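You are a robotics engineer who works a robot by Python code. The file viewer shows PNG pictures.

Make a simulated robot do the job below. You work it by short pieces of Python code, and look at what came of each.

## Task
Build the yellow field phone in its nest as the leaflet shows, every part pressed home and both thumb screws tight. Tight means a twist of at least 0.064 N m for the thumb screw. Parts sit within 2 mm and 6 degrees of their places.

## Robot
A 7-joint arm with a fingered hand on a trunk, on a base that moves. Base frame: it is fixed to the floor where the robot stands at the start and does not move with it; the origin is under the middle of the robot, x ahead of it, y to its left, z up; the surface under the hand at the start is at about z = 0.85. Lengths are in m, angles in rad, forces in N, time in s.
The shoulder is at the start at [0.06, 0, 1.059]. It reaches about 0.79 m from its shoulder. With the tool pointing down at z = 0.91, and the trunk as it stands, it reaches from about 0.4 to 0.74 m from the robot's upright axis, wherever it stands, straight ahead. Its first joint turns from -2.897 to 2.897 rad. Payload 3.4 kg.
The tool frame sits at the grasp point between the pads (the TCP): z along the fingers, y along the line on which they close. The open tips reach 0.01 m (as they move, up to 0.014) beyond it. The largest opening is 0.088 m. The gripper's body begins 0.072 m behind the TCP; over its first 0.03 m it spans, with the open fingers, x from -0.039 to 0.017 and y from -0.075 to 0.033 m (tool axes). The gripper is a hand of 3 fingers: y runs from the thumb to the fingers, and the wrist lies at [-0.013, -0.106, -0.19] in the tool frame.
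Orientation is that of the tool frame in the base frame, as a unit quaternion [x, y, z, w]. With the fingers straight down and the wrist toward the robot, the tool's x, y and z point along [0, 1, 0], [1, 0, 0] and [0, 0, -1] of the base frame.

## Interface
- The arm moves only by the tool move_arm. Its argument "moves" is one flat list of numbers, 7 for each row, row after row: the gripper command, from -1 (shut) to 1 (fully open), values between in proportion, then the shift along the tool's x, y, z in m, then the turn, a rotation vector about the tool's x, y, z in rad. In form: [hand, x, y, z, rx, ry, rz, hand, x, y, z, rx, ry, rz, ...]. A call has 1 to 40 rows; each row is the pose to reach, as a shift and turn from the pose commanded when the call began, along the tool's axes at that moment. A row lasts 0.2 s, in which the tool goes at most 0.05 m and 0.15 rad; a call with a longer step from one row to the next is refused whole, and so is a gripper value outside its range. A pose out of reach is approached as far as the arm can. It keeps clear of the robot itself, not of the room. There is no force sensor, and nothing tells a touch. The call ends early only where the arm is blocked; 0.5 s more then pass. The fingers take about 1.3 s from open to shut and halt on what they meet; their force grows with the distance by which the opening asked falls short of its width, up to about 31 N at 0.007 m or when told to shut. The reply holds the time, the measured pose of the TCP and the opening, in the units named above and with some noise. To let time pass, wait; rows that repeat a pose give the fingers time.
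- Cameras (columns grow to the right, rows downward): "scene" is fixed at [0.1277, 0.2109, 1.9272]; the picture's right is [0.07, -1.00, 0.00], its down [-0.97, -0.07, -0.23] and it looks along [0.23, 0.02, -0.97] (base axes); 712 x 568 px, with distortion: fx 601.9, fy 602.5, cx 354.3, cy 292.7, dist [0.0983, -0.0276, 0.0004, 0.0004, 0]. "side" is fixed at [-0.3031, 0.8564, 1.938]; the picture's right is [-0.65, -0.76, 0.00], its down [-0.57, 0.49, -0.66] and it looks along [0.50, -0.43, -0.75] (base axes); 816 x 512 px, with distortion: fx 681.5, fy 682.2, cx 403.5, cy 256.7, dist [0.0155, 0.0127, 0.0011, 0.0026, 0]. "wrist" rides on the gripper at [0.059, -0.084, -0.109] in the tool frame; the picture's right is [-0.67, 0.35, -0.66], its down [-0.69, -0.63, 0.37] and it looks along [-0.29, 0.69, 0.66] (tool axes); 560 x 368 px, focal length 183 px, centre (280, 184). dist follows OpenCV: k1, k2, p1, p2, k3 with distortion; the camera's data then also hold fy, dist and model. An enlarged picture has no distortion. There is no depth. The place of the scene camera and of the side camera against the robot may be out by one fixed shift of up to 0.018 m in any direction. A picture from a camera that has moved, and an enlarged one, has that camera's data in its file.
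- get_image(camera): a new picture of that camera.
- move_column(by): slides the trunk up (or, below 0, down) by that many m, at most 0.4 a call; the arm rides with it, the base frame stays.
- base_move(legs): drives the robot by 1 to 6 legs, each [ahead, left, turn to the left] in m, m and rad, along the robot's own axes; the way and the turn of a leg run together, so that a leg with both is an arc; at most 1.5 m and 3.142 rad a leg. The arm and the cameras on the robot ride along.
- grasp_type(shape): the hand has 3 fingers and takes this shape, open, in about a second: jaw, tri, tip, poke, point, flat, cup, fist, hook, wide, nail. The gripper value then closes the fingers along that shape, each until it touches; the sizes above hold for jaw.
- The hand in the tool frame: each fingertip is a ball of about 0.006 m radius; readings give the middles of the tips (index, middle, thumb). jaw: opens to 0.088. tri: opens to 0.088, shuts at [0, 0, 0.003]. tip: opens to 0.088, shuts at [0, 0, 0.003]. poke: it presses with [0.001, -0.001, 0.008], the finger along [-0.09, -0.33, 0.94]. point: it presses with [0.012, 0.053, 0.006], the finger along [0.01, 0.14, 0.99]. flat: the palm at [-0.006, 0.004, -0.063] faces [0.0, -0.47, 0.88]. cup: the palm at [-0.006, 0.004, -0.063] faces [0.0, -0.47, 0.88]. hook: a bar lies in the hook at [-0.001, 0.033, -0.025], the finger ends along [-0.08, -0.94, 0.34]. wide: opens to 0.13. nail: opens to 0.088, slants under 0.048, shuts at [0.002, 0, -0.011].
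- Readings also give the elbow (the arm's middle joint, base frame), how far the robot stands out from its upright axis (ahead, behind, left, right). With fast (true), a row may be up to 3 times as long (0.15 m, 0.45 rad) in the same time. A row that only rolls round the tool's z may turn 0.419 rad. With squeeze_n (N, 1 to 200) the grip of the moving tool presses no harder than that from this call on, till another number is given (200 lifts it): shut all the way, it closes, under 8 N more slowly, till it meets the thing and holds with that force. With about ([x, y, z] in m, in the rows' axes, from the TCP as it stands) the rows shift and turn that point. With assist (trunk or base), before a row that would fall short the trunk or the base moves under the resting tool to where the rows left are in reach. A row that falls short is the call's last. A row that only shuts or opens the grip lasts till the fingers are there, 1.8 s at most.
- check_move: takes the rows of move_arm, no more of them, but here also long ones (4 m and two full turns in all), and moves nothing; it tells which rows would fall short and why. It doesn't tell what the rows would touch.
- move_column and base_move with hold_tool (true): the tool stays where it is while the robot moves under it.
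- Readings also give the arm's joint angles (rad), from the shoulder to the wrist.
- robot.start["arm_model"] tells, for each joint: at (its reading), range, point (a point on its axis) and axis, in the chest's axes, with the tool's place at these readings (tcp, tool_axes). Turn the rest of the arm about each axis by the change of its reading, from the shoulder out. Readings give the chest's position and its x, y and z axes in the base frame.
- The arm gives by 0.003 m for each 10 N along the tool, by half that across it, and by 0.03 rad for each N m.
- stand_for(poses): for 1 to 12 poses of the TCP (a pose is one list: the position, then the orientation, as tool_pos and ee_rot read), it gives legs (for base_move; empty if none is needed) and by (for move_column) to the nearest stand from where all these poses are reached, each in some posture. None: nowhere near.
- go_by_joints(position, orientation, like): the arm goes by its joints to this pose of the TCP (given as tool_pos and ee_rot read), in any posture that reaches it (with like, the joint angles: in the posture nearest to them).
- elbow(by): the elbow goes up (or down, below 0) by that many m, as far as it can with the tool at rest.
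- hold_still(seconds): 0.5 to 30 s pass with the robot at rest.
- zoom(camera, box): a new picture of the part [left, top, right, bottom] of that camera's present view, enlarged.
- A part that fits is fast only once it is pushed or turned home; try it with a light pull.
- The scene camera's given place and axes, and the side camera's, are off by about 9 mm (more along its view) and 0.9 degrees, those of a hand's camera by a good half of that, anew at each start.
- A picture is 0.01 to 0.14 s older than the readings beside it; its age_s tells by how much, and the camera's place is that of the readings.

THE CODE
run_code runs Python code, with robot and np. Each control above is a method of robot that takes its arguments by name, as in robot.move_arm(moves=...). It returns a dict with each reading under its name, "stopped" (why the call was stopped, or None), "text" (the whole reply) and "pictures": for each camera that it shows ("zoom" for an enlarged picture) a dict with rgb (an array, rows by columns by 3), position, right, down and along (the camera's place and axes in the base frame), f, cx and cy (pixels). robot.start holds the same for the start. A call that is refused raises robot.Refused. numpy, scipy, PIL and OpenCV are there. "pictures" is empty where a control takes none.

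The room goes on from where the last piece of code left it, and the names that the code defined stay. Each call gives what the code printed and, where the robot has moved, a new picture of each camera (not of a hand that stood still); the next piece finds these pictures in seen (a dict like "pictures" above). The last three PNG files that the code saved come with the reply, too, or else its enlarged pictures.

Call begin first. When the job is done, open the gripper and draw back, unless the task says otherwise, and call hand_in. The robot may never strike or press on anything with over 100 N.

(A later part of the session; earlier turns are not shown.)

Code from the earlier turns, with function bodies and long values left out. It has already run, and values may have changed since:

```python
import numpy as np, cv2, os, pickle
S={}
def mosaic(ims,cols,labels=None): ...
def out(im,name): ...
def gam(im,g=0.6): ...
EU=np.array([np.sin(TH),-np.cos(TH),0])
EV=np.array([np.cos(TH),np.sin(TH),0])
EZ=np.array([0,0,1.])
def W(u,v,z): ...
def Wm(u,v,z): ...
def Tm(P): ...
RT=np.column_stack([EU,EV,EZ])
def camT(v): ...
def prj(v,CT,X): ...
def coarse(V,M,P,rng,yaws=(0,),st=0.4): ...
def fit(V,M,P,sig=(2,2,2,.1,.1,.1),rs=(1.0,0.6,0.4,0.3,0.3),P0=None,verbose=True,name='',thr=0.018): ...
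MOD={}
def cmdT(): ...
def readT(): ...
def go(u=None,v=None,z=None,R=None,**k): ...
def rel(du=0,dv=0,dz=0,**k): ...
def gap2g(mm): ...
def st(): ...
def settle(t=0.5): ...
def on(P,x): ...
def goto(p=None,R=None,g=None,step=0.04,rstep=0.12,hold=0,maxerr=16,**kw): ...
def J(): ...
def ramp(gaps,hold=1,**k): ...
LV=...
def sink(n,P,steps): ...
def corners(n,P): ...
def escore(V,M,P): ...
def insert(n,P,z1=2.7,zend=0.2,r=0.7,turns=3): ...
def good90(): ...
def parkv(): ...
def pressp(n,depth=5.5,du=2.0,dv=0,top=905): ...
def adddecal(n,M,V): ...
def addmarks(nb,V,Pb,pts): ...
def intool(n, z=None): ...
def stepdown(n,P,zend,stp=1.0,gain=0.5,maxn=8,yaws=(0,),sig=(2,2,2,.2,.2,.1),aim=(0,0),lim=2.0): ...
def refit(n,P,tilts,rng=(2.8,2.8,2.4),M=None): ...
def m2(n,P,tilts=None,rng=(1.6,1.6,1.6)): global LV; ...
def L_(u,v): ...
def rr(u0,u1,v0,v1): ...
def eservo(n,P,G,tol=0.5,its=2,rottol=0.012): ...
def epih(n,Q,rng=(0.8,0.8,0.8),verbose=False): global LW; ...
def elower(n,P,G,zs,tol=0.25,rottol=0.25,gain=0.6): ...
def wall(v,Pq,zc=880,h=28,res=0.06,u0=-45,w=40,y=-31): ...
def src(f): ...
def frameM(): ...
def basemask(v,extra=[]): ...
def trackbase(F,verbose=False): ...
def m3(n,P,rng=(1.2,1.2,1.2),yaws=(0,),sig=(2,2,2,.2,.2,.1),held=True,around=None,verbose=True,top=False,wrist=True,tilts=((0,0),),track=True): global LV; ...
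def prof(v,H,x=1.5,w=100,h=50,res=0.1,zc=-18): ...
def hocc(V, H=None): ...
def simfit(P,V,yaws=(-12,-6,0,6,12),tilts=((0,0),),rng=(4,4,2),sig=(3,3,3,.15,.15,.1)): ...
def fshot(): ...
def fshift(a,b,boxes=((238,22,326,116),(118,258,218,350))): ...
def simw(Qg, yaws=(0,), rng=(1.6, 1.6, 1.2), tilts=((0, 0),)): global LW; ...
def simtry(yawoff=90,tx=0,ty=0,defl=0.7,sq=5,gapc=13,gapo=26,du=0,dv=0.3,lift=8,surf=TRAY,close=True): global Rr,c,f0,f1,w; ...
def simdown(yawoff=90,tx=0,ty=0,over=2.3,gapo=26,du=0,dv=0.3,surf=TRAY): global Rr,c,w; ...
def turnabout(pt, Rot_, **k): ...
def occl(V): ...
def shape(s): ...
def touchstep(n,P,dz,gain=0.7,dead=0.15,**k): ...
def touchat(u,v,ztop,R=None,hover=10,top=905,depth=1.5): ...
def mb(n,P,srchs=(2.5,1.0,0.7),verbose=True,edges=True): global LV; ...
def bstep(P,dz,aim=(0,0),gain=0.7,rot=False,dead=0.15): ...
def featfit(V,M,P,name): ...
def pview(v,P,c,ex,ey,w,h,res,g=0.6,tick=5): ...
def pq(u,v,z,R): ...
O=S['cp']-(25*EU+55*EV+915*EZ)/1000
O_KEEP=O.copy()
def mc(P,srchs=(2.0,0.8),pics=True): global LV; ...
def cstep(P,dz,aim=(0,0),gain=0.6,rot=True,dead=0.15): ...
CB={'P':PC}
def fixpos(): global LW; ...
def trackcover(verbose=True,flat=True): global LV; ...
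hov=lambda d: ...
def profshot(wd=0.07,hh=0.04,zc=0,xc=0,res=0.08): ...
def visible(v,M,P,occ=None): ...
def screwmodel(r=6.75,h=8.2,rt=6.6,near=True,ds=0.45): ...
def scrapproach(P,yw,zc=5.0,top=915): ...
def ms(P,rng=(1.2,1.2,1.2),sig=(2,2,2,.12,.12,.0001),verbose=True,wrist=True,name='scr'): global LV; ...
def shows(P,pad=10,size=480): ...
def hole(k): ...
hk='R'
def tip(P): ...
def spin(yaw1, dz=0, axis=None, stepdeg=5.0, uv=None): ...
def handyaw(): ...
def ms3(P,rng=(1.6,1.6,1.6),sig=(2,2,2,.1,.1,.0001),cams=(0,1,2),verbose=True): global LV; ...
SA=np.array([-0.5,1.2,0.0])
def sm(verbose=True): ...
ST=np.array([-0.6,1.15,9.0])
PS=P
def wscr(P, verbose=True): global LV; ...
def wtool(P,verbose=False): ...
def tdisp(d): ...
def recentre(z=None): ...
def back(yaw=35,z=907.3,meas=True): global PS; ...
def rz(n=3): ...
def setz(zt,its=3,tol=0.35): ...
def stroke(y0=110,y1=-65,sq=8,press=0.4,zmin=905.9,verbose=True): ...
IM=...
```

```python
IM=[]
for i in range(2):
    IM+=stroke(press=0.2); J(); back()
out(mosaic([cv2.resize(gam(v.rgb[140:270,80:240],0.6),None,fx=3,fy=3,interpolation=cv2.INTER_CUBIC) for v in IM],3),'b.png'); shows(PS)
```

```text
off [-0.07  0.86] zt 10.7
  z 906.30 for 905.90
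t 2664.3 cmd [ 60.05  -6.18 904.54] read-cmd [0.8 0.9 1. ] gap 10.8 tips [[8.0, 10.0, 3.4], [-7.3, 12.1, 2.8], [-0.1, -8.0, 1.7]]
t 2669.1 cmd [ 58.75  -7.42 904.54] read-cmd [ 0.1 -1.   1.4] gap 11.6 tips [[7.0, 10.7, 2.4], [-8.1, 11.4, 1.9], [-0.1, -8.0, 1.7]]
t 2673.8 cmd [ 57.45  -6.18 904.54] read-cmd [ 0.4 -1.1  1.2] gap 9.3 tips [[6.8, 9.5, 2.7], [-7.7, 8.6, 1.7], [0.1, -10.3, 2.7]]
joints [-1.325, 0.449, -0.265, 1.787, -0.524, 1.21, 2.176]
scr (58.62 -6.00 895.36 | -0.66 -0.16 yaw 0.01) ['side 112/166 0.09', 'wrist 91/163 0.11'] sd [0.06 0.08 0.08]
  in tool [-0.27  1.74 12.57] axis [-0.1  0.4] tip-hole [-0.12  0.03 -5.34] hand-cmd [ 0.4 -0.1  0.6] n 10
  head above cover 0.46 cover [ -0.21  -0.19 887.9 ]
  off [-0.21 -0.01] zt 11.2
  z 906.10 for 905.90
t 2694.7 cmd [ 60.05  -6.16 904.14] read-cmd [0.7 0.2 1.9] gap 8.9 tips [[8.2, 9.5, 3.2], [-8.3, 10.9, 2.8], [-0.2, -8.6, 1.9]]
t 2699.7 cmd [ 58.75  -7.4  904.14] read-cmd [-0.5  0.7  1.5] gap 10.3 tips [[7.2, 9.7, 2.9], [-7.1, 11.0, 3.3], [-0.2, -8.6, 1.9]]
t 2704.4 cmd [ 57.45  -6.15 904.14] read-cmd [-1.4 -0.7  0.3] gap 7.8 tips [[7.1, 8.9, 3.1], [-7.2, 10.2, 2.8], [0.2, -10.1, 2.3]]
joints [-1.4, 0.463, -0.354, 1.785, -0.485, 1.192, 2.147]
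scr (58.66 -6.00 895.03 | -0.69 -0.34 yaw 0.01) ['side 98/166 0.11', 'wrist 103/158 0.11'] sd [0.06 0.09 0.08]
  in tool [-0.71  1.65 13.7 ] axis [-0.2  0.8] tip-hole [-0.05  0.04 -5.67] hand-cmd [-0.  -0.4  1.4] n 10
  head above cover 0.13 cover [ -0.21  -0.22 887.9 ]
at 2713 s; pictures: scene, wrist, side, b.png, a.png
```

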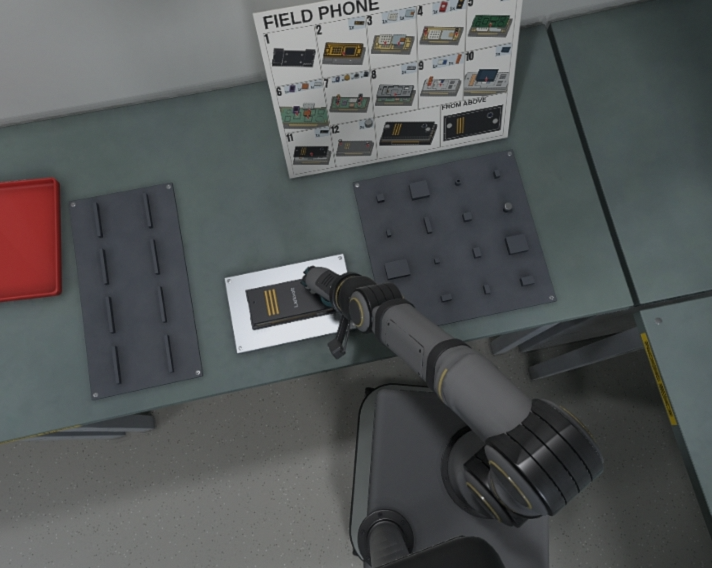

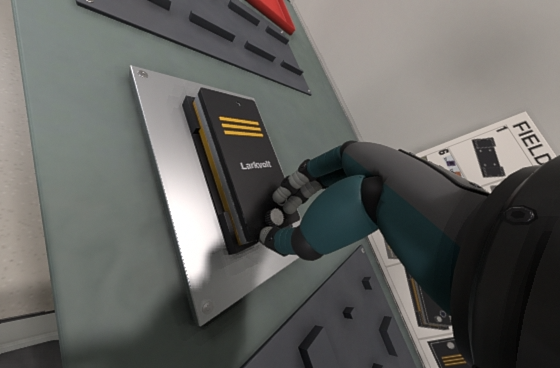

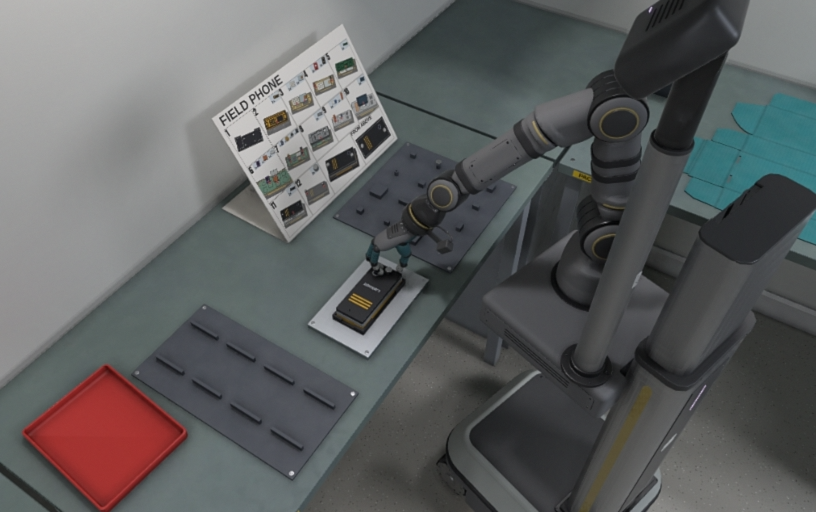

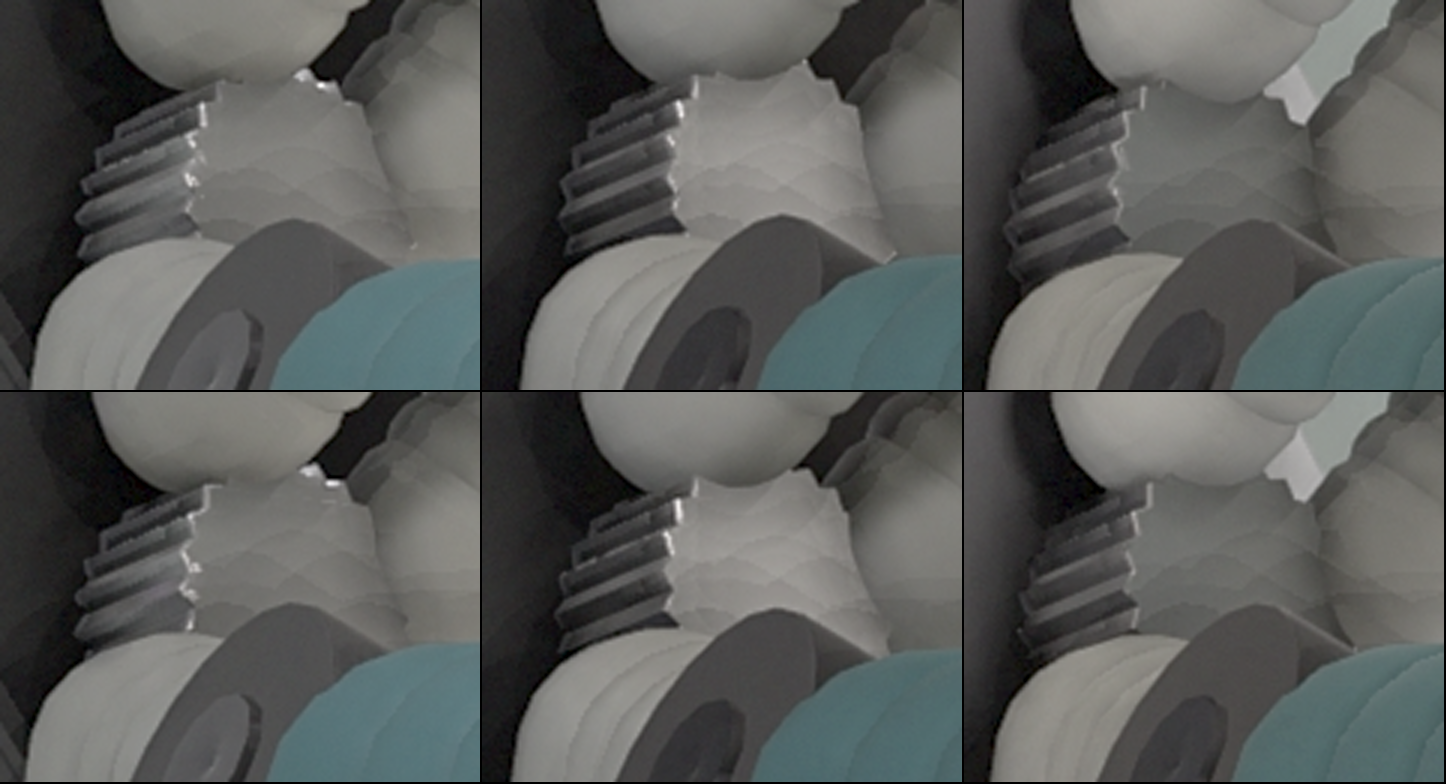

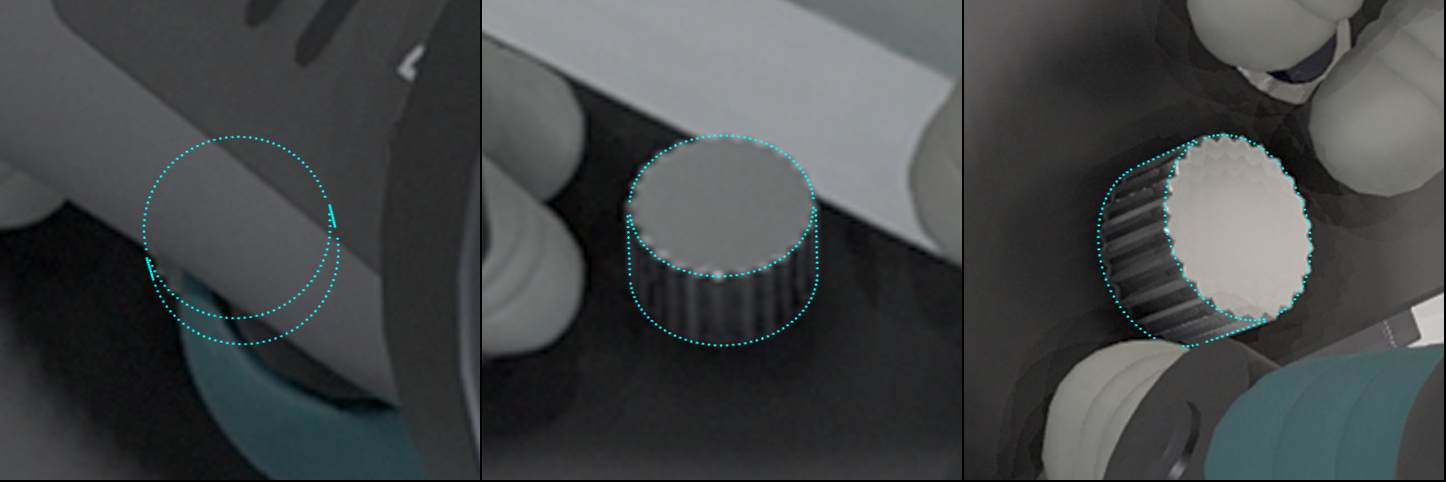

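```python
w=LV[2]
print([a for a in dir(w) if not a.startswith('_')])
import inspect
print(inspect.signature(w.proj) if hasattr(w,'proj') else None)
print(subprocess.run("grep -n -A14 'def proj\\|def camT\\|def zbox\\|def plane' /workdir/lib*.py | head -120",shell=True,capture_output=True,text=True).stdout if 'subprocess' in globals() else __import__('subprocess').run("grep -n -A14 'def proj\\|def camT\\|def zbox\\|def plane' /workdir/lib*.py | head -120",shell=True,capture_output=True,text=True).stdout)
```

```text
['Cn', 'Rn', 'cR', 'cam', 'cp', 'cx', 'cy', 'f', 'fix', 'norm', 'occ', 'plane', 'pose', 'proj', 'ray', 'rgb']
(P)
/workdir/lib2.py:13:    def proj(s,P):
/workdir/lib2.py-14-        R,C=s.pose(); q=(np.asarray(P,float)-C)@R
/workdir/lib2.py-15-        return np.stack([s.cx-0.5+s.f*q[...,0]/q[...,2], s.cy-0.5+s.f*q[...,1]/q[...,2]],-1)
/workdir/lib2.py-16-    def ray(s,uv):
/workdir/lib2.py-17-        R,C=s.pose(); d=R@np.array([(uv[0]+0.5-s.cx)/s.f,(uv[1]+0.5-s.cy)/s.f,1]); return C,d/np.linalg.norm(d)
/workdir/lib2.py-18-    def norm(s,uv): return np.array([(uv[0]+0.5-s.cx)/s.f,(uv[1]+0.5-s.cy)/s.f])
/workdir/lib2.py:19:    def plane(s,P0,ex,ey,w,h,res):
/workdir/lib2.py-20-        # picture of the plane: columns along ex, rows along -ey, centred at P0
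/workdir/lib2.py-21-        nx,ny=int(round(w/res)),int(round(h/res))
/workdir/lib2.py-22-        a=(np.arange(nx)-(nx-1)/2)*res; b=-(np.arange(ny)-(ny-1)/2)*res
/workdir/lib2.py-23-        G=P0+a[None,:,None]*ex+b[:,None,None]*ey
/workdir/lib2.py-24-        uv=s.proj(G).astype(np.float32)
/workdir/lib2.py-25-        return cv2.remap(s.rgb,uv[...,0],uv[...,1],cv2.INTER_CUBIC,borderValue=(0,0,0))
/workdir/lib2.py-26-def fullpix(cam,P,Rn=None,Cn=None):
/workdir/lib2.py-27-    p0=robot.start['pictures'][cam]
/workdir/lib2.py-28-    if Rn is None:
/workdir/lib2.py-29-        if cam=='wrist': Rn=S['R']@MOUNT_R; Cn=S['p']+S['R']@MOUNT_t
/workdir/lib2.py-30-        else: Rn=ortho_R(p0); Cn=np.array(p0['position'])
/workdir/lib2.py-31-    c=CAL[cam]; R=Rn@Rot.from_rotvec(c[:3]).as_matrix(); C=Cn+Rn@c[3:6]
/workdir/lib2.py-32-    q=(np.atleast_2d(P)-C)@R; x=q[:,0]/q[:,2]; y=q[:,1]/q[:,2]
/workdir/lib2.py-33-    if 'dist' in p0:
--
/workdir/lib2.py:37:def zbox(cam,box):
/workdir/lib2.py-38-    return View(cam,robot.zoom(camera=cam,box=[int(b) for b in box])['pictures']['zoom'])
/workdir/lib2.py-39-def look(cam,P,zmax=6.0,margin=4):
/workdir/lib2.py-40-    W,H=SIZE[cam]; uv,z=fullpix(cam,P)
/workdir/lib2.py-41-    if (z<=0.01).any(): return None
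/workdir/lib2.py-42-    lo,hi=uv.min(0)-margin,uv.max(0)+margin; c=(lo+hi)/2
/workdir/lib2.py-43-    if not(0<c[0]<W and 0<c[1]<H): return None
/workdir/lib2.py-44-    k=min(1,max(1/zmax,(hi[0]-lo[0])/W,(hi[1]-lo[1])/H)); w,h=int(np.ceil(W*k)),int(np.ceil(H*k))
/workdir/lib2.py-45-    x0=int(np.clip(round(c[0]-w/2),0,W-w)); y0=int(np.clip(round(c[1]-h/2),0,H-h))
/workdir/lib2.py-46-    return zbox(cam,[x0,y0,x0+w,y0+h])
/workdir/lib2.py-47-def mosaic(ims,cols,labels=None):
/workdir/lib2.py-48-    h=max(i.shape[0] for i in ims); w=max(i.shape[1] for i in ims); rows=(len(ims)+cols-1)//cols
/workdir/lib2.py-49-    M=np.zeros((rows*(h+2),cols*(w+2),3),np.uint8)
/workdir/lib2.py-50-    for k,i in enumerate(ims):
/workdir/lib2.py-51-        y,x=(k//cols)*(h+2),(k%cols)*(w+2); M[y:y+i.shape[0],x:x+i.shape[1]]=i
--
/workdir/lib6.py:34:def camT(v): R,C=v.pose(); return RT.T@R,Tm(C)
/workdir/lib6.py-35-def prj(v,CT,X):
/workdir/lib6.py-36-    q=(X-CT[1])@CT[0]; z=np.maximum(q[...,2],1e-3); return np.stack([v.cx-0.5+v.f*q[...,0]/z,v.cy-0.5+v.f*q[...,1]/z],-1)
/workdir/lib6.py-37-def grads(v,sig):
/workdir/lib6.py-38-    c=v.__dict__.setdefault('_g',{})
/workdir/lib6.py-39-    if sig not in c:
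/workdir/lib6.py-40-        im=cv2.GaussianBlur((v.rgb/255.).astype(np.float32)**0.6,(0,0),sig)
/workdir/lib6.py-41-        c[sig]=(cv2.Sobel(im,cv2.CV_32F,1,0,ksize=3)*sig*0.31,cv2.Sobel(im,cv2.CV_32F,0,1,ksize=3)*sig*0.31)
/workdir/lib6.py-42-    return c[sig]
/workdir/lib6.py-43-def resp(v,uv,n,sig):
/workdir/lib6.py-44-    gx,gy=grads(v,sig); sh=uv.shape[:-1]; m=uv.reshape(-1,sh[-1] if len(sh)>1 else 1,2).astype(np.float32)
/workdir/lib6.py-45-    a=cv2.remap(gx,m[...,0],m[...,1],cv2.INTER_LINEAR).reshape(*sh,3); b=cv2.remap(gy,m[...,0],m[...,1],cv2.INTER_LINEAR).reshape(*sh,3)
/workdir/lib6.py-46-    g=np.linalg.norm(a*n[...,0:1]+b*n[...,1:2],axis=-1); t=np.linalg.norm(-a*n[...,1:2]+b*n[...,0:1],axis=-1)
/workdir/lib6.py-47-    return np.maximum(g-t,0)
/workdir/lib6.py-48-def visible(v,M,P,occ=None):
at 2713 s; pictures: none, as the robot has not moved
```

```python
def samp(v,X):
    uv=prj(v,camT(v),X).astype(np.float32); return cv2.remap(v.rgb,uv[...,0],uv[...,1],cv2.INTER_CUBIC)
def unwrap(v,Q,a0,a1,da=0.25):
    th=np.radians(np.arange(a0,a1,da)); e=np.stack([np.cos(th),np.sin(th),0*th],-1)
    top=np.stack([Q[1]+e*r+[0,0,8.15] for r in np.arange(5,6.75,0.04)]); side=np.stack([Q[1]+e*6.75+[0,0,z] for z in np.arange(8.15,-0.5,-0.08)])
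    return samp(v,np.concatenate([top,side]))
def camaz(v,Q): d=camT(v)[1]-Q[1]; return np.degrees(np.arctan2(d[1],d[0]))
az=camaz(w,PS); print(az, S['yaw'])
U=unwrap(w,PS,az-180,az+180); Us=unwrap(LV[1],PS,camaz(LV[1],PS)-180,camaz(LV[1],PS)+180)
th=np.radians(np.arange(-180,180,0.25)); ring=U[38:44].mean((0,2)); 
print([(n,round(abs(((ring-ring.mean())*np.exp(-1j*n*th)).mean()),1)) for n in range(16,34)])
rows=[gam(U,0.6),gam(Us,0.6)]
for v in IM[:3]:
    v=occl([v])[0]; Q=fit([v],MOD['scr'],coarse([v],MOD['scr'],(PS[0],PS[1]+[0,0,0.7]),(2,2,0.4)),sig=(2,2,.1,.02,.02,.0001),name='w'); a=camaz(v,Q); rows.append(gam(unwrap(v,Q,a-180,a+180),0.6))
out(np.concatenate(rows),'a.png')
```

```text
-89.29605724304142 35
[(16, np.float64(0.7)), (17, np.float64(0.7)), (18, np.float64(0.3)), (19, np.float64(1.2)), (20, np.float64(1.5)), (21, np.float64(3.7)), (22, np.float64(2.7)), (23, np.float64(11.7)), (24, np.float64(23.1)), (25, np.float64(2.9)), (26, np.float64(2.5)), (27, np.float64(3.0)), (28, np.float64(0.9)), (29, np.float64(1.5)), (30, np.float64(0.2)), (31, np.float64(0.5)), (32, np.float64(0.5)), (33, np.float64(0.4))]
w (58.64 -5.50 895.73 | -0.97 -0.27 yaw 0.01) ['wrist 48/165 0.09'] sd [0.15 0.08 0.1 ]
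w (58.14 -6.42 895.33 | -0.78 0.27 yaw 0.01) ['wrist 42/164 0.12'] sd [0.1  0.16 0.1 ]
w (57.93 -5.90 896.13 | -0.74 -0.34 yaw 0.01) ['wrist 27/142 0.13'] sd [0.17 0.12 0.1 ]
at 2713 s; pictures: a.png
```

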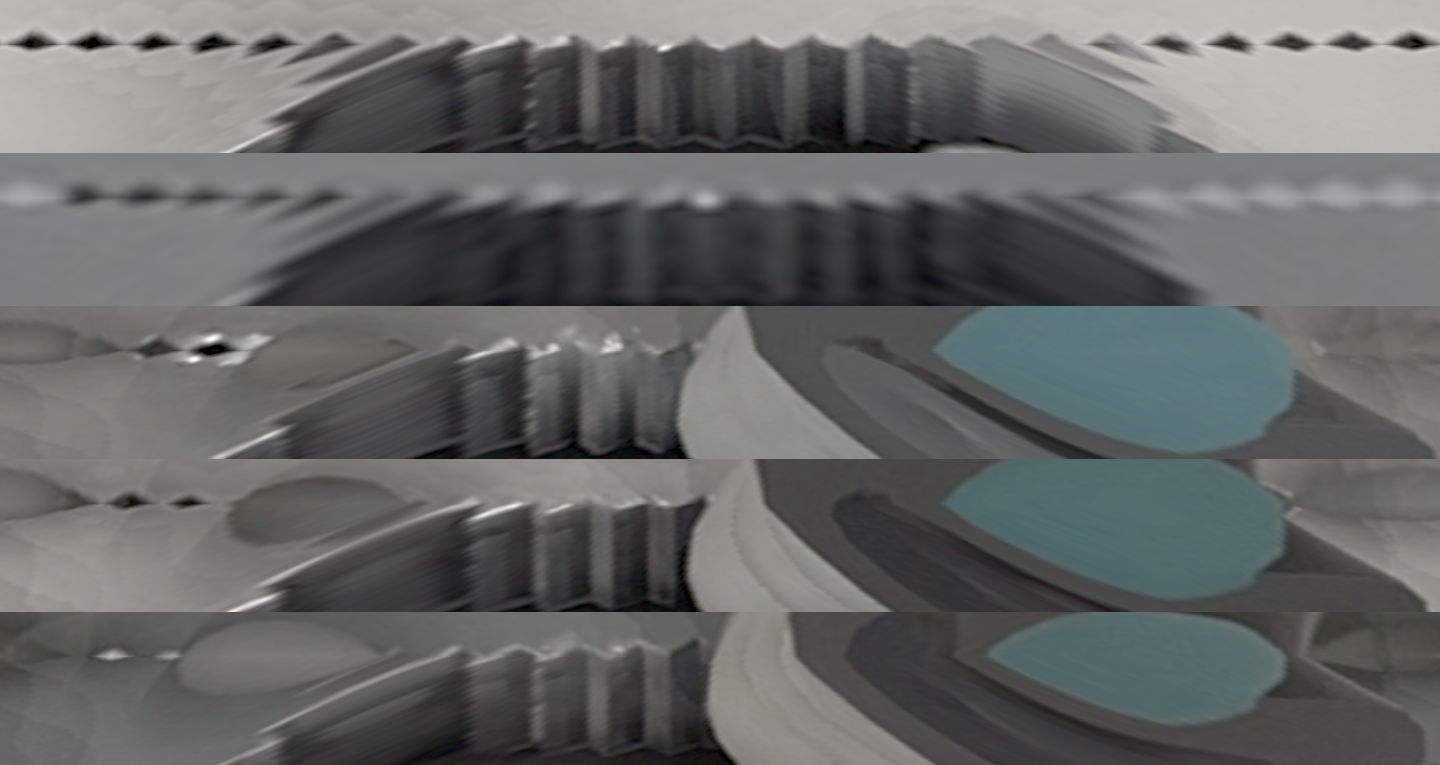

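```python
def kph(v=None):
    v=occl([fshot() if v is None else v])[0]
    Q=fit([v],MOD['scr'],coarse([v],MOD['scr'],PS,(2,2,0.4)),sig=(2,2,.3,.02,.02,.0001),name='w',verbose=False); az=camaz(v,Q)
    U=unwrap(v,Q,az-75,az+0); th=az-75+np.arange(U.shape[1])*0.25
    p=(U[70:115].astype(float).mean((0,2))/255)**0.6; m=(th>az-57)&(th<=az-12); x=th[m]; y=p[m]; y=y-np.polyval(np.polyfit(x,y,1),x)
    c=(y*np.exp(-1j*24*np.radians(x))).mean(); return (-np.degrees(np.angle(c))/24)%15,abs(c),U,v,az
def grip(y0,sq,zmin=905.9):
    if abs(S['yaw']-y0)>0.1: spin(y0,stepdeg=8,axis=hole(hk))
    zg=max(PS[1][2]+9.3,zmin); recentre(zg)
    t=wtool(PS); d=tdisp(t-ST); print('  off',d.round(2),'zt %.1f'%t[2])
    if np.linalg.norm(d)>0.9:
        d=d*min(1,2/np.linalg.norm(d))*0.6; rel(du=d[0],dv=d[1],step=0.002); settle(); t=wtool(PS); print('  off',tdisp(t-ST).round(2))
    print('  z %.2f'%setz(zg),'for %.2f'%zg); k=kph()
    ramp([17],hold=3,squeeze_n=sq); goto(g=gap2g(4 if sq<=10 else 0),hold=6,squeeze_n=sq); st(); k2=kph(); print('  knurl open %.1f gripped %.1f'%(k[0],k2[0]))
def twist(y1,stp=5,stop=6):
    ph,a,U,v,az=kph(); T=[(S['yaw'],0.0,a)]; Us=[U]; Vs=[v]; tot=0; still=0
    while S['yaw']>y1+0.1:
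        spin(max(y1,S['yaw']-stp),stepdeg=2.5,axis=hole(hk)); p2,a,U,v,az=kph(); d=((p2-ph+stp/2+7.5)%15)-7.5-stp/2; tot+=d; ph=p2
        T.append((S['yaw'],tot,a)); Us.append(U); Vs.append(v)
        if stop and len(T)>stop and abs(T[-1][1]-T[-1-stop][1])<0.12*stp*stop: break
    print('  hand:screw',' '.join('%.0f:%.1f'%(T[0][0]-t[0],-t[1]) for t in T)); print('  amp',np.round([t[2] for t in T],3).min()); st()
    return T,Us,Vs
def film(Us): return np.concatenate([gam(U[30:100:3],0.6) for U in Us])
grip(110,8); T,Us,Vs=twist(-65)
out(cv2.resize(film(Us),None,fx=2,fy=1),'a.png'); out(mosaic([cv2.resize(gam(v.rgb[110:300,60:280],0.6),None,fx=2,fy=2,interpolation=cv2.INTER_CUBIC) for v in (Vs[0],Vs[len(Vs)//2],Vs[-1])],3),'b.png')
```

```text
off [-1.71  0.08] zt 11.6
  off [ 1.45 -0.43]
  z 905.80 for 905.90
t 2722.9 cmd [ 59.02  -6.12 905.9 ] read-cmd [ 0.6 -0.5  0.1] gap 6.5 tips [[7.4, 9.7, 3.6], [-8.0, 9.2, 4.9], [0.4, -11.1, 1.8]]
  knurl open 2.6 gripped 0.9
  hand:screw 0:-0.0 5:1.1 10:2.3 15:4.4 20:5.6 25:6.7 30:8.7 35:10.7 40:12.4 45:13.0 50:14.3 55:12.6 60:11.9
  amp 0.021
t 2740.4 cmd [ 58.87  -6.36 905.9 ] read-cmd [ 0.  -0.1  2.5] gap 9.4 tips [[7.3, 8.9, 2.6], [-8.4, 9.4, 2.9], [-0.2, -8.9, 2.2]]
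at 2740 s; pictures: scene, wrist, side, a.png, b.png
```

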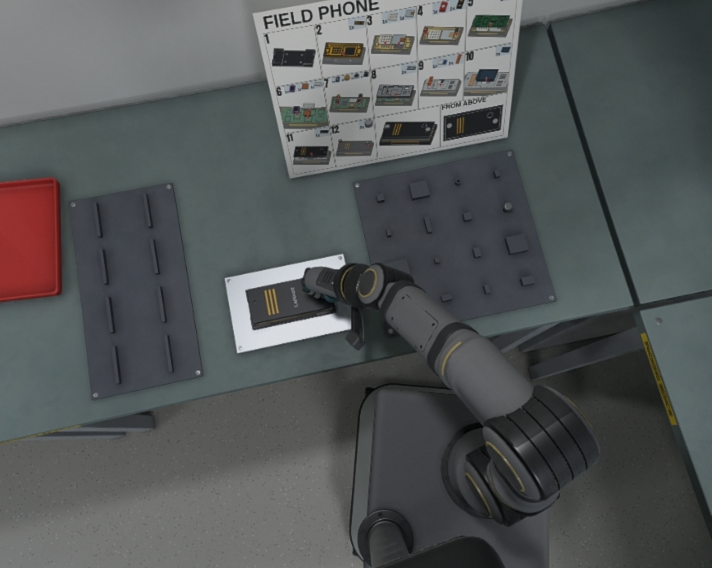

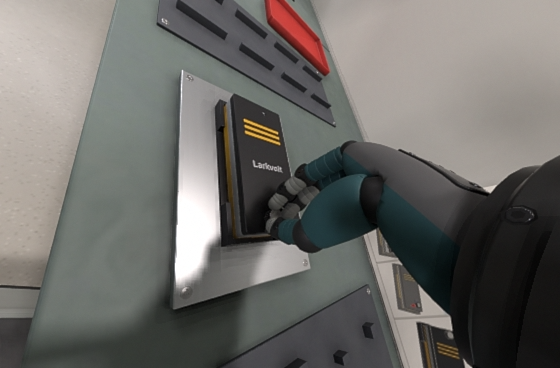

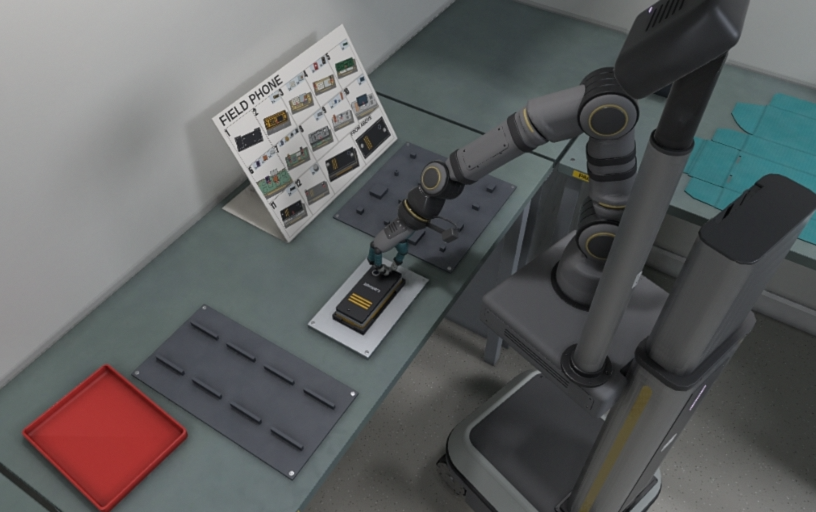

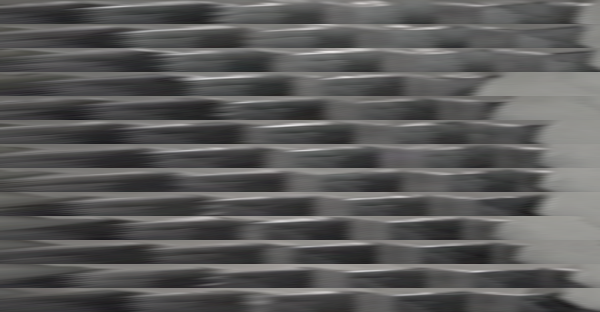

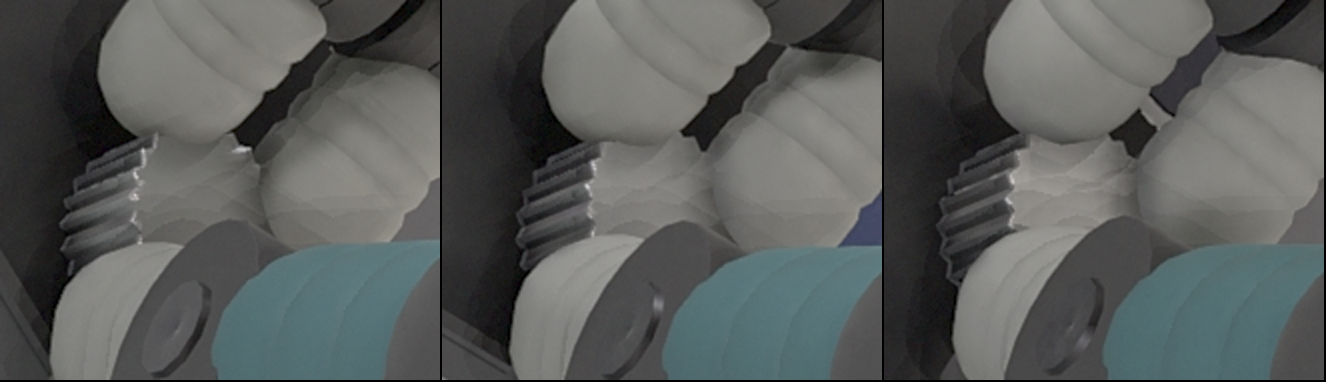

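```python
def kopen():
    # knurl angle from the whole top rim, hand open
    v=occl([fshot()])[0]; Q=fit([v],MOD['scr'],coarse([v],MOD['scr'],PS,(2,2,0.4)),sig=(2,2,.3,.02,.02,.0001),name='w',verbose=False); az=camaz(v,Q)
    U=unwrap(v,Q,az-180,az+180); th=np.radians(az-180+np.arange(U.shape[1])*0.25); ring=U[38:44].astype(float).mean((0,2)); ring=ring-cv2.GaussianBlur(ring[None],(0,0),40)[0]
    c=(ring*np.exp(-1j*24*th)).mean(); return round((-np.degrees(np.angle(c))/24)%15,1),round(abs(c),1)
print('before (last picture)',(-np.degrees(np.angle(((ring-ring.mean())*np.exp(-1j*24*(th+np.radians(az)))).mean()))/24)%15)
back(); print(kopen(),kopen())
def grip(y0,sq,zc=904.0):
    if abs(S['yaw']-y0)>0.1: spin(y0,stepdeg=8,axis=hole(hk))
    recentre(906.0)
    t=wtool(PS); d=tdisp(t-ST); print('  off',d.round(2),'zt %.1f'%t[2])
    if np.linalg.norm(d)>1.2:
        d=d*min(1,2/np.linalg.norm(d))*0.4; rel(du=d[0],dv=d[1],step=0.002); settle(); t=wtool(PS); print('  off',tdisp(t-ST).round(2))
    ramp([18],hold=2,squeeze_n=sq)
    go(z=zc,step=0.001); settle(); print('  z %.2f'%rz(),'cmd',zc); k=kph()
    goto(g=gap2g(4 if sq<=10 else 0),hold=6,squeeze_n=sq); st(); k2=kph(); print('  knurl open %.1f gripped %.1f'%(k[0],k2[0]))
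grip(35,8,903.8); T,Us,Vs=twist(-65)
out(cv2.resize(film(Us),None,fx=2,fy=1),'a.png'); out(mosaic([cv2.resize(gam(v.rgb[110:368,60:280],0.6),None,fx=2,fy=2,interpolation=cv2.INTER_CUBIC) for v in (Vs[0],Vs[len(Vs)//2],Vs[-1])],3),'b.png')
```

```text
before (last picture) 1.4467129891441015
Traceback (most recent call last):
  File "code291", line 7, in <module>
    back(); print(kopen(),kopen())
    ~~~~^^
  File "code284", line 5, in back
    ramp([14,24],hold=3); recentre(z); spin(yaw,stepdeg=8,axis=hole(hk))
                          ~~~~~~~~^^^
  File "code284", line 2, in recentre
    C=cmdT(); a=on(C,SA); h=hole(hk); go(C[1][0]+h[0]-a[0],C[1][1]+h[1]-a[1],C[1][2] if z is None else z,step=0.002); settle()
TypeError: 'list' object is not callable
at 2743 s; pictures: scene, wrist, side
```

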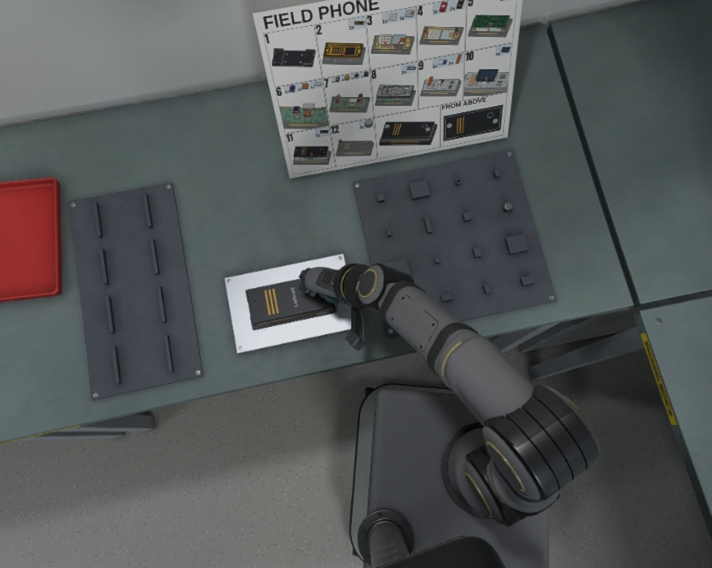

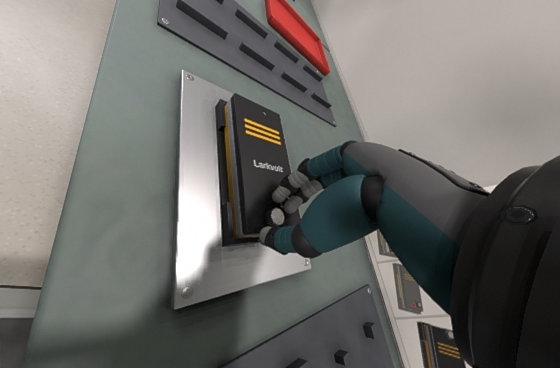

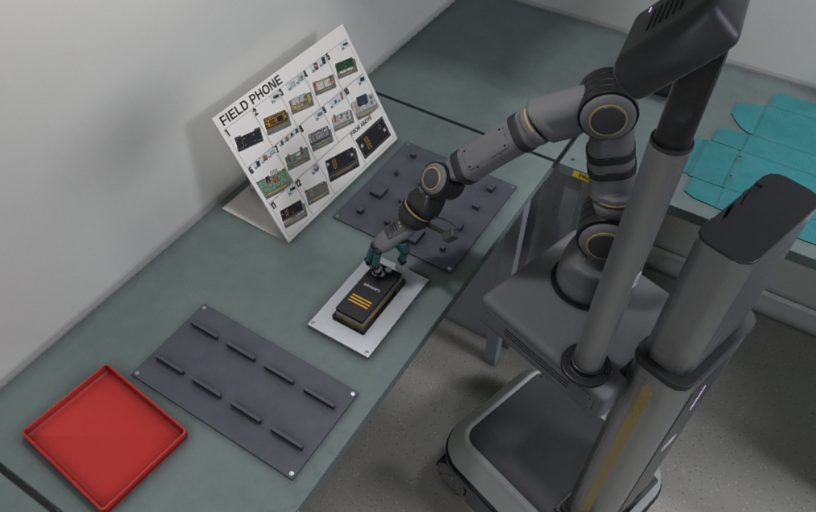

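```python
import subprocess
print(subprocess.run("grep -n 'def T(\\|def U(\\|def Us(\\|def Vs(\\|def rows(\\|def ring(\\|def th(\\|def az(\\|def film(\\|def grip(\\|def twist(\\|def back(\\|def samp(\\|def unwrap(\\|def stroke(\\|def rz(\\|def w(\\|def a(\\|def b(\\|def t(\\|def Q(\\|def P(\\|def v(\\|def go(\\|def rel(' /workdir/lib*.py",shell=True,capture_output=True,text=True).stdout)
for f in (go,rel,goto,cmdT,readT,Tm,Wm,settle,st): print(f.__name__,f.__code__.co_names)
```

```text
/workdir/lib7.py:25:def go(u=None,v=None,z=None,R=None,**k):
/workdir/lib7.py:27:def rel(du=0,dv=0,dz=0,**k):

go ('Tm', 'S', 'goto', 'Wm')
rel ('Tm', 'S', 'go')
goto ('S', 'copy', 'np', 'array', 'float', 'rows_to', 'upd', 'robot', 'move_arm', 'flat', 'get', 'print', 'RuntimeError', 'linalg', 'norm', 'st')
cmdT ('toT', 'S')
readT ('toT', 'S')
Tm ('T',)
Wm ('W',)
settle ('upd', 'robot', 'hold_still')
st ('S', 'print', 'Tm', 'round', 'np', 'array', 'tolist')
at 2743 s; pictures: none, as the robot has not moved
```

```python
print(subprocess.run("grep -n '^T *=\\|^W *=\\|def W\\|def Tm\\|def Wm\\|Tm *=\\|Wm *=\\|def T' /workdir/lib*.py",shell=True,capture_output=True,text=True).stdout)
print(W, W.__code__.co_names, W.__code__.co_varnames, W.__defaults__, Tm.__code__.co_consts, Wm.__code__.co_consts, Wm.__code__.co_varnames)
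import dis; dis.dis(Tm); dis.dis(W); dis.dis(Wm)
print(O,O_KEEP,RT,EU,EV,EZ)
import types
# any other helper names that are no longer callable?
names=set()
for k,f in list(globals().items()):
    if isinstance(f,types.FunctionType): names|=set(f.__code__.co_names)
print([n for n in ('T','U','Us','Vs','rows','ring','th','az','w','a','b','t','Q','P','v','y','i','IM','ims','P0','P1','PS','src','n','f') if n in names])
```

```text
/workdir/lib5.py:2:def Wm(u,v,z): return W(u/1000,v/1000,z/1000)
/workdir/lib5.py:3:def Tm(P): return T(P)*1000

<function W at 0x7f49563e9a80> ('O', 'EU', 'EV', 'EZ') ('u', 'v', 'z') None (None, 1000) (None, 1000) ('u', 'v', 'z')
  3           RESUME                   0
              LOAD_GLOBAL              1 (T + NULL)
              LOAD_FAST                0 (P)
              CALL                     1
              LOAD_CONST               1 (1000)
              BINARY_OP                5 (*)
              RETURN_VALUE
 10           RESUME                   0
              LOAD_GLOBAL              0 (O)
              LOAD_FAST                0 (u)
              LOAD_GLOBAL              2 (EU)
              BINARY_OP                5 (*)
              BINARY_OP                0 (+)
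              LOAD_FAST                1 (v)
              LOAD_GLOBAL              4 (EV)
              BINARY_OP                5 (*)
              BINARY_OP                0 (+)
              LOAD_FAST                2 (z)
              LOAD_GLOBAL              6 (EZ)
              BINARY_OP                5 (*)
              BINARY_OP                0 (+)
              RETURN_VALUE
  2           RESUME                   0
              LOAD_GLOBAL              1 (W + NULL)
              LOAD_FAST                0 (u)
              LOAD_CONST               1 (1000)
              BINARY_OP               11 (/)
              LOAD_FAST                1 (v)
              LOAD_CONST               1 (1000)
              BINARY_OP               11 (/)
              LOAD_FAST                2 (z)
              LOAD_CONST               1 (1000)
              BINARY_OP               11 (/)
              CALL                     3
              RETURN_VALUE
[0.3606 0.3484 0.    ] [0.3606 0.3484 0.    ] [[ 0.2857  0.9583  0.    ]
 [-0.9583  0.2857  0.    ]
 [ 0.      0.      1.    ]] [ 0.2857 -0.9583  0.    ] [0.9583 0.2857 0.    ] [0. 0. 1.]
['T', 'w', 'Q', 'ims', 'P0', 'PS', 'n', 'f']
at 2743 s; pictures: none, as the robot has not moved
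```

```python
def T(P): return (np.asarray(P,float)-O)@RT
print(Tm(S['cp'])); assert np.allclose(Tm(S['cp']),[58.87,-6.36,905.9],atol=0.02)
back(); print(kopen(),kopen())
def grip(y0,sq,zc=904.0):
    if abs(S['yaw']-y0)>0.1: spin(y0,stepdeg=8,axis=hole(hk))
    recentre(906.0)
    t=wtool(PS); d=tdisp(t-ST); print('  off',d.round(2),'zt %.1f'%t[2])
    if np.linalg.norm(d)>1.2:
        d=d*min(1,2/np.linalg.norm(d))*0.4; rel(du=d[0],dv=d[1],step=0.002); settle(); t=wtool(PS); print('  off',tdisp(t-ST).round(2))
    ramp([18],hold=2,squeeze_n=sq)
    go(z=zc,step=0.001); settle(); print('  z %.2f'%rz(),'cmd',zc); k=kph()
    goto(g=gap2g(4 if sq<=10 else 0),hold=6,squeeze_n=sq); st(); k2=kph(); print('  knurl open %.1f gripped %.1f'%(k[0],k2[0]))
def showtw(tw):
    out(cv2.resize(film(tw[1]),None,fx=2,fy=1),'a.png'); vs_=tw[2]; out(mosaic([cv2.resize(gam(v.rgb[110:368,60:280],0.6),None,fx=2,fy=2,interpolation=cv2.INTER_CUBIC) for v in (vs_[0],vs_[len(vs_)//2],vs_[-1])],3),'b.png')
grip(35,8,903.8); tw1=twist(-65); showtw(tw1)
```

```text
[ 58.8716  -6.3551 905.9   ]
scr (58.52 -5.42 895.13 | -0.58 -0.25 yaw 0.01) ['side 104/166 0.10', 'wrist 101/163 0.10'] sd [0.06 0.08 0.08]
  in tool [-0.17  2.31 12.93] axis [-0.1  0.5] tip-hole [-0.17 -0.01 -5.57] hand-cmd [ 0.7 -0.   0.8] n 10
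  head above cover 0.23 cover [ -0.23   0.46 887.9 ]
(np.float64(4.9), np.float64(11.6)) (np.float64(4.9), np.float64(11.0))
  off [-1.21  0.57] zt 11.7
  off [0.21 0.01]
  z 905.03 cmd 903.8
t 2756.6 cmd [ 58.52  -6.52 903.8 ] read-cmd [-0.7 -0.6  1.1] gap 8.3 tips [[8.7, 7.2, 3.2], [-8.2, 8.9, 3.0], [0.4, -9.9, 1.7]]
  knurl open 3.2 gripped 1.4
  hand:screw 0:-0.0 5:-0.0 10:0.6 15:2.1 20:2.7 25:-0.2 30:-0.9
  amp 0.022
t 2765.6 cmd [ 58.03  -6.28 903.8 ] read-cmd [-0.7 -0.4  2.5] gap 7.9 tips [[6.6, 6.3, 3.3], [-6.8, 9.8, 2.2], [0.4, -11.3, 2.4]]
Traceback (most recent call last):
  File "code294", line 15, in <module>
    grip(35,8,903.8); tw1=twist(-65); showtw(tw1)
                                      ~~~~~~^^^^^
  File "code294", line 14, in showtw
    out(cv2.resize(film(tw[1]),None,fx=2,fy=1),'a.png'); vs_=tw[2]; out(mosaic([cv2.resize(gam(v.rgb[110:368,60:280],0.6),None,fx=2,fy=2,interpolation=cv2.INTER_CUBIC) for v in (vs_[0],vs_[len(vs_)//2],vs_[-1])],3),'b.png')
                   ~~~~^^^^^^^
  File "code290", line 23, in film
    def film(Us): return np.concatenate([gam(U[30:100:3],0.6) for U in Us])
                         ~~~~~~~~~~~~~~^^^^^^^^^^^^^^^^^^^^^^^^^^^^^^^^^^^^
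ValueError: all the input array dimensions except for the concatenation axis must match exactly, but along dimension 1, the array at index 0 has size 300 and the array at index 2 has size 301
at 2766 s; pictures: scene, wrist, side, 5095_zoom.png, 5098_zoom.png, 5101_zoom.png
```

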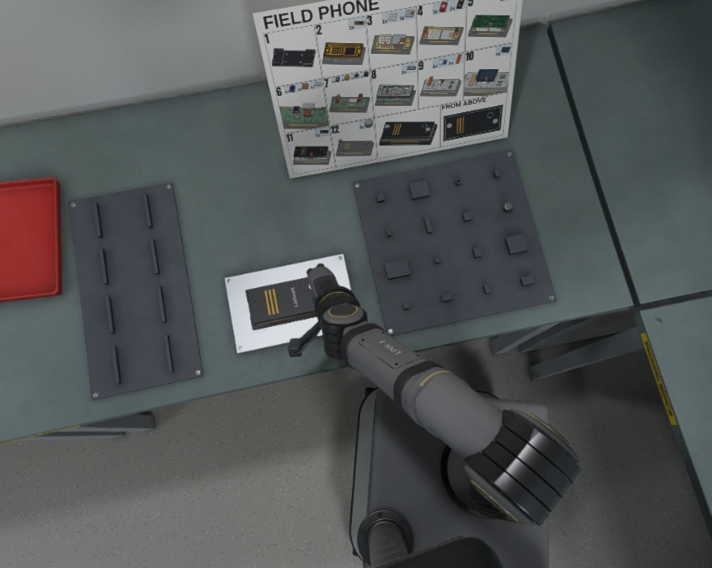

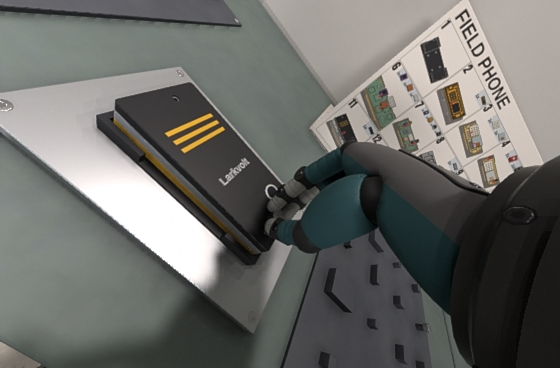

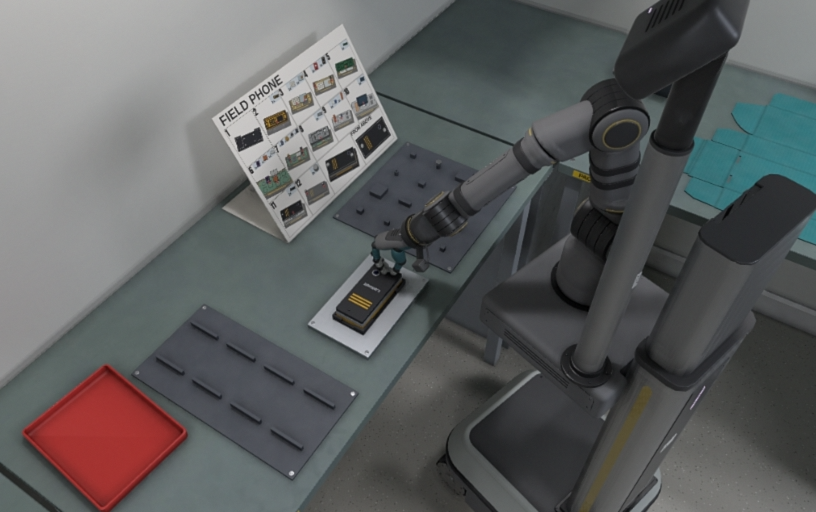

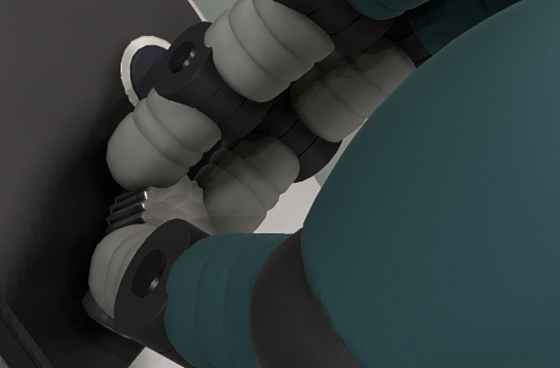

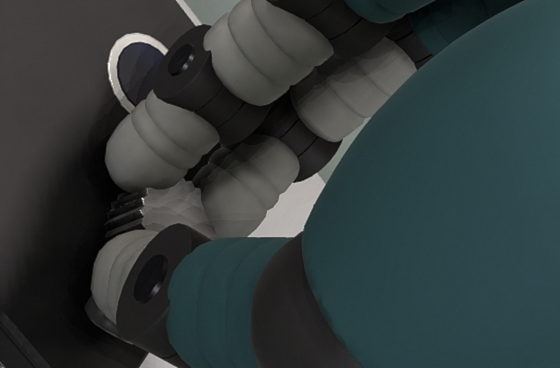

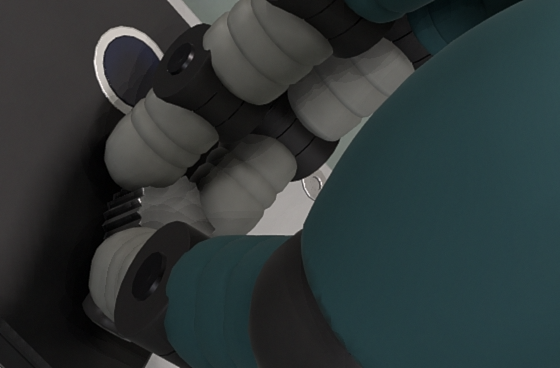

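```python
def film(Us): return np.concatenate([gam(U[30:100:3,:300],0.6) for U in Us])
back(); print(kopen())
grip(35,16,902.8); tw2=twist(-65); showtw(tw2)
```

```text
scr (58.57 -5.42 895.14 | -0.94 -0.90 yaw 0.01) ['side 94/167 0.12', 'wrist 92/153 0.10'] sd [0.06 0.09 0.09]
  in tool [-0.21  2.09 13.31] axis [0.  1.3] tip-hole [-0.02 -0.11 -5.56] hand-cmd [ 0.6 -0.5  1.2] n 10
  head above cover 0.23 cover [ -0.29   0.4  887.91]
(np.float64(5.2), np.float64(17.9))
  off [-1.13  0.12] zt 11.8
  z 904.93 cmd 902.8
t 2779.4 cmd [ 58.96  -6.68 902.8 ] read-cmd [-0.9  0.3  1.4] gap 6.5 tips [[8.3, 7.3, 3.3], [-7.3, 8.9, 3.2], [0.0, -10.1, 0.8]]
  knurl open 3.1 gripped 14.9
  hand:screw 0:-0.0 5:-1.0 10:-0.3 15:-0.5 20:1.0 25:3.9 30:10.1 35:10.2 40:5.3 45:11.3 50:11.2 55:17.9 60:23.0 65:28.5 70:30.3 75:32.4 80:39.7 85:45.0 90:49.9 95:53.8 100:62.2
  amp 0.0
t 2807.8 cmd [ 57.38  -5.46 902.8 ] read-cmd [0.2 1.8 2.7] gap 6.7 tips [[6.9, 5.2, 2.1], [-9.0, 9.3, 3.5], [7.3, -2.8, -0.7]]
at 2808 s; pictures: scene, wrist, side, a.png, b.png
```

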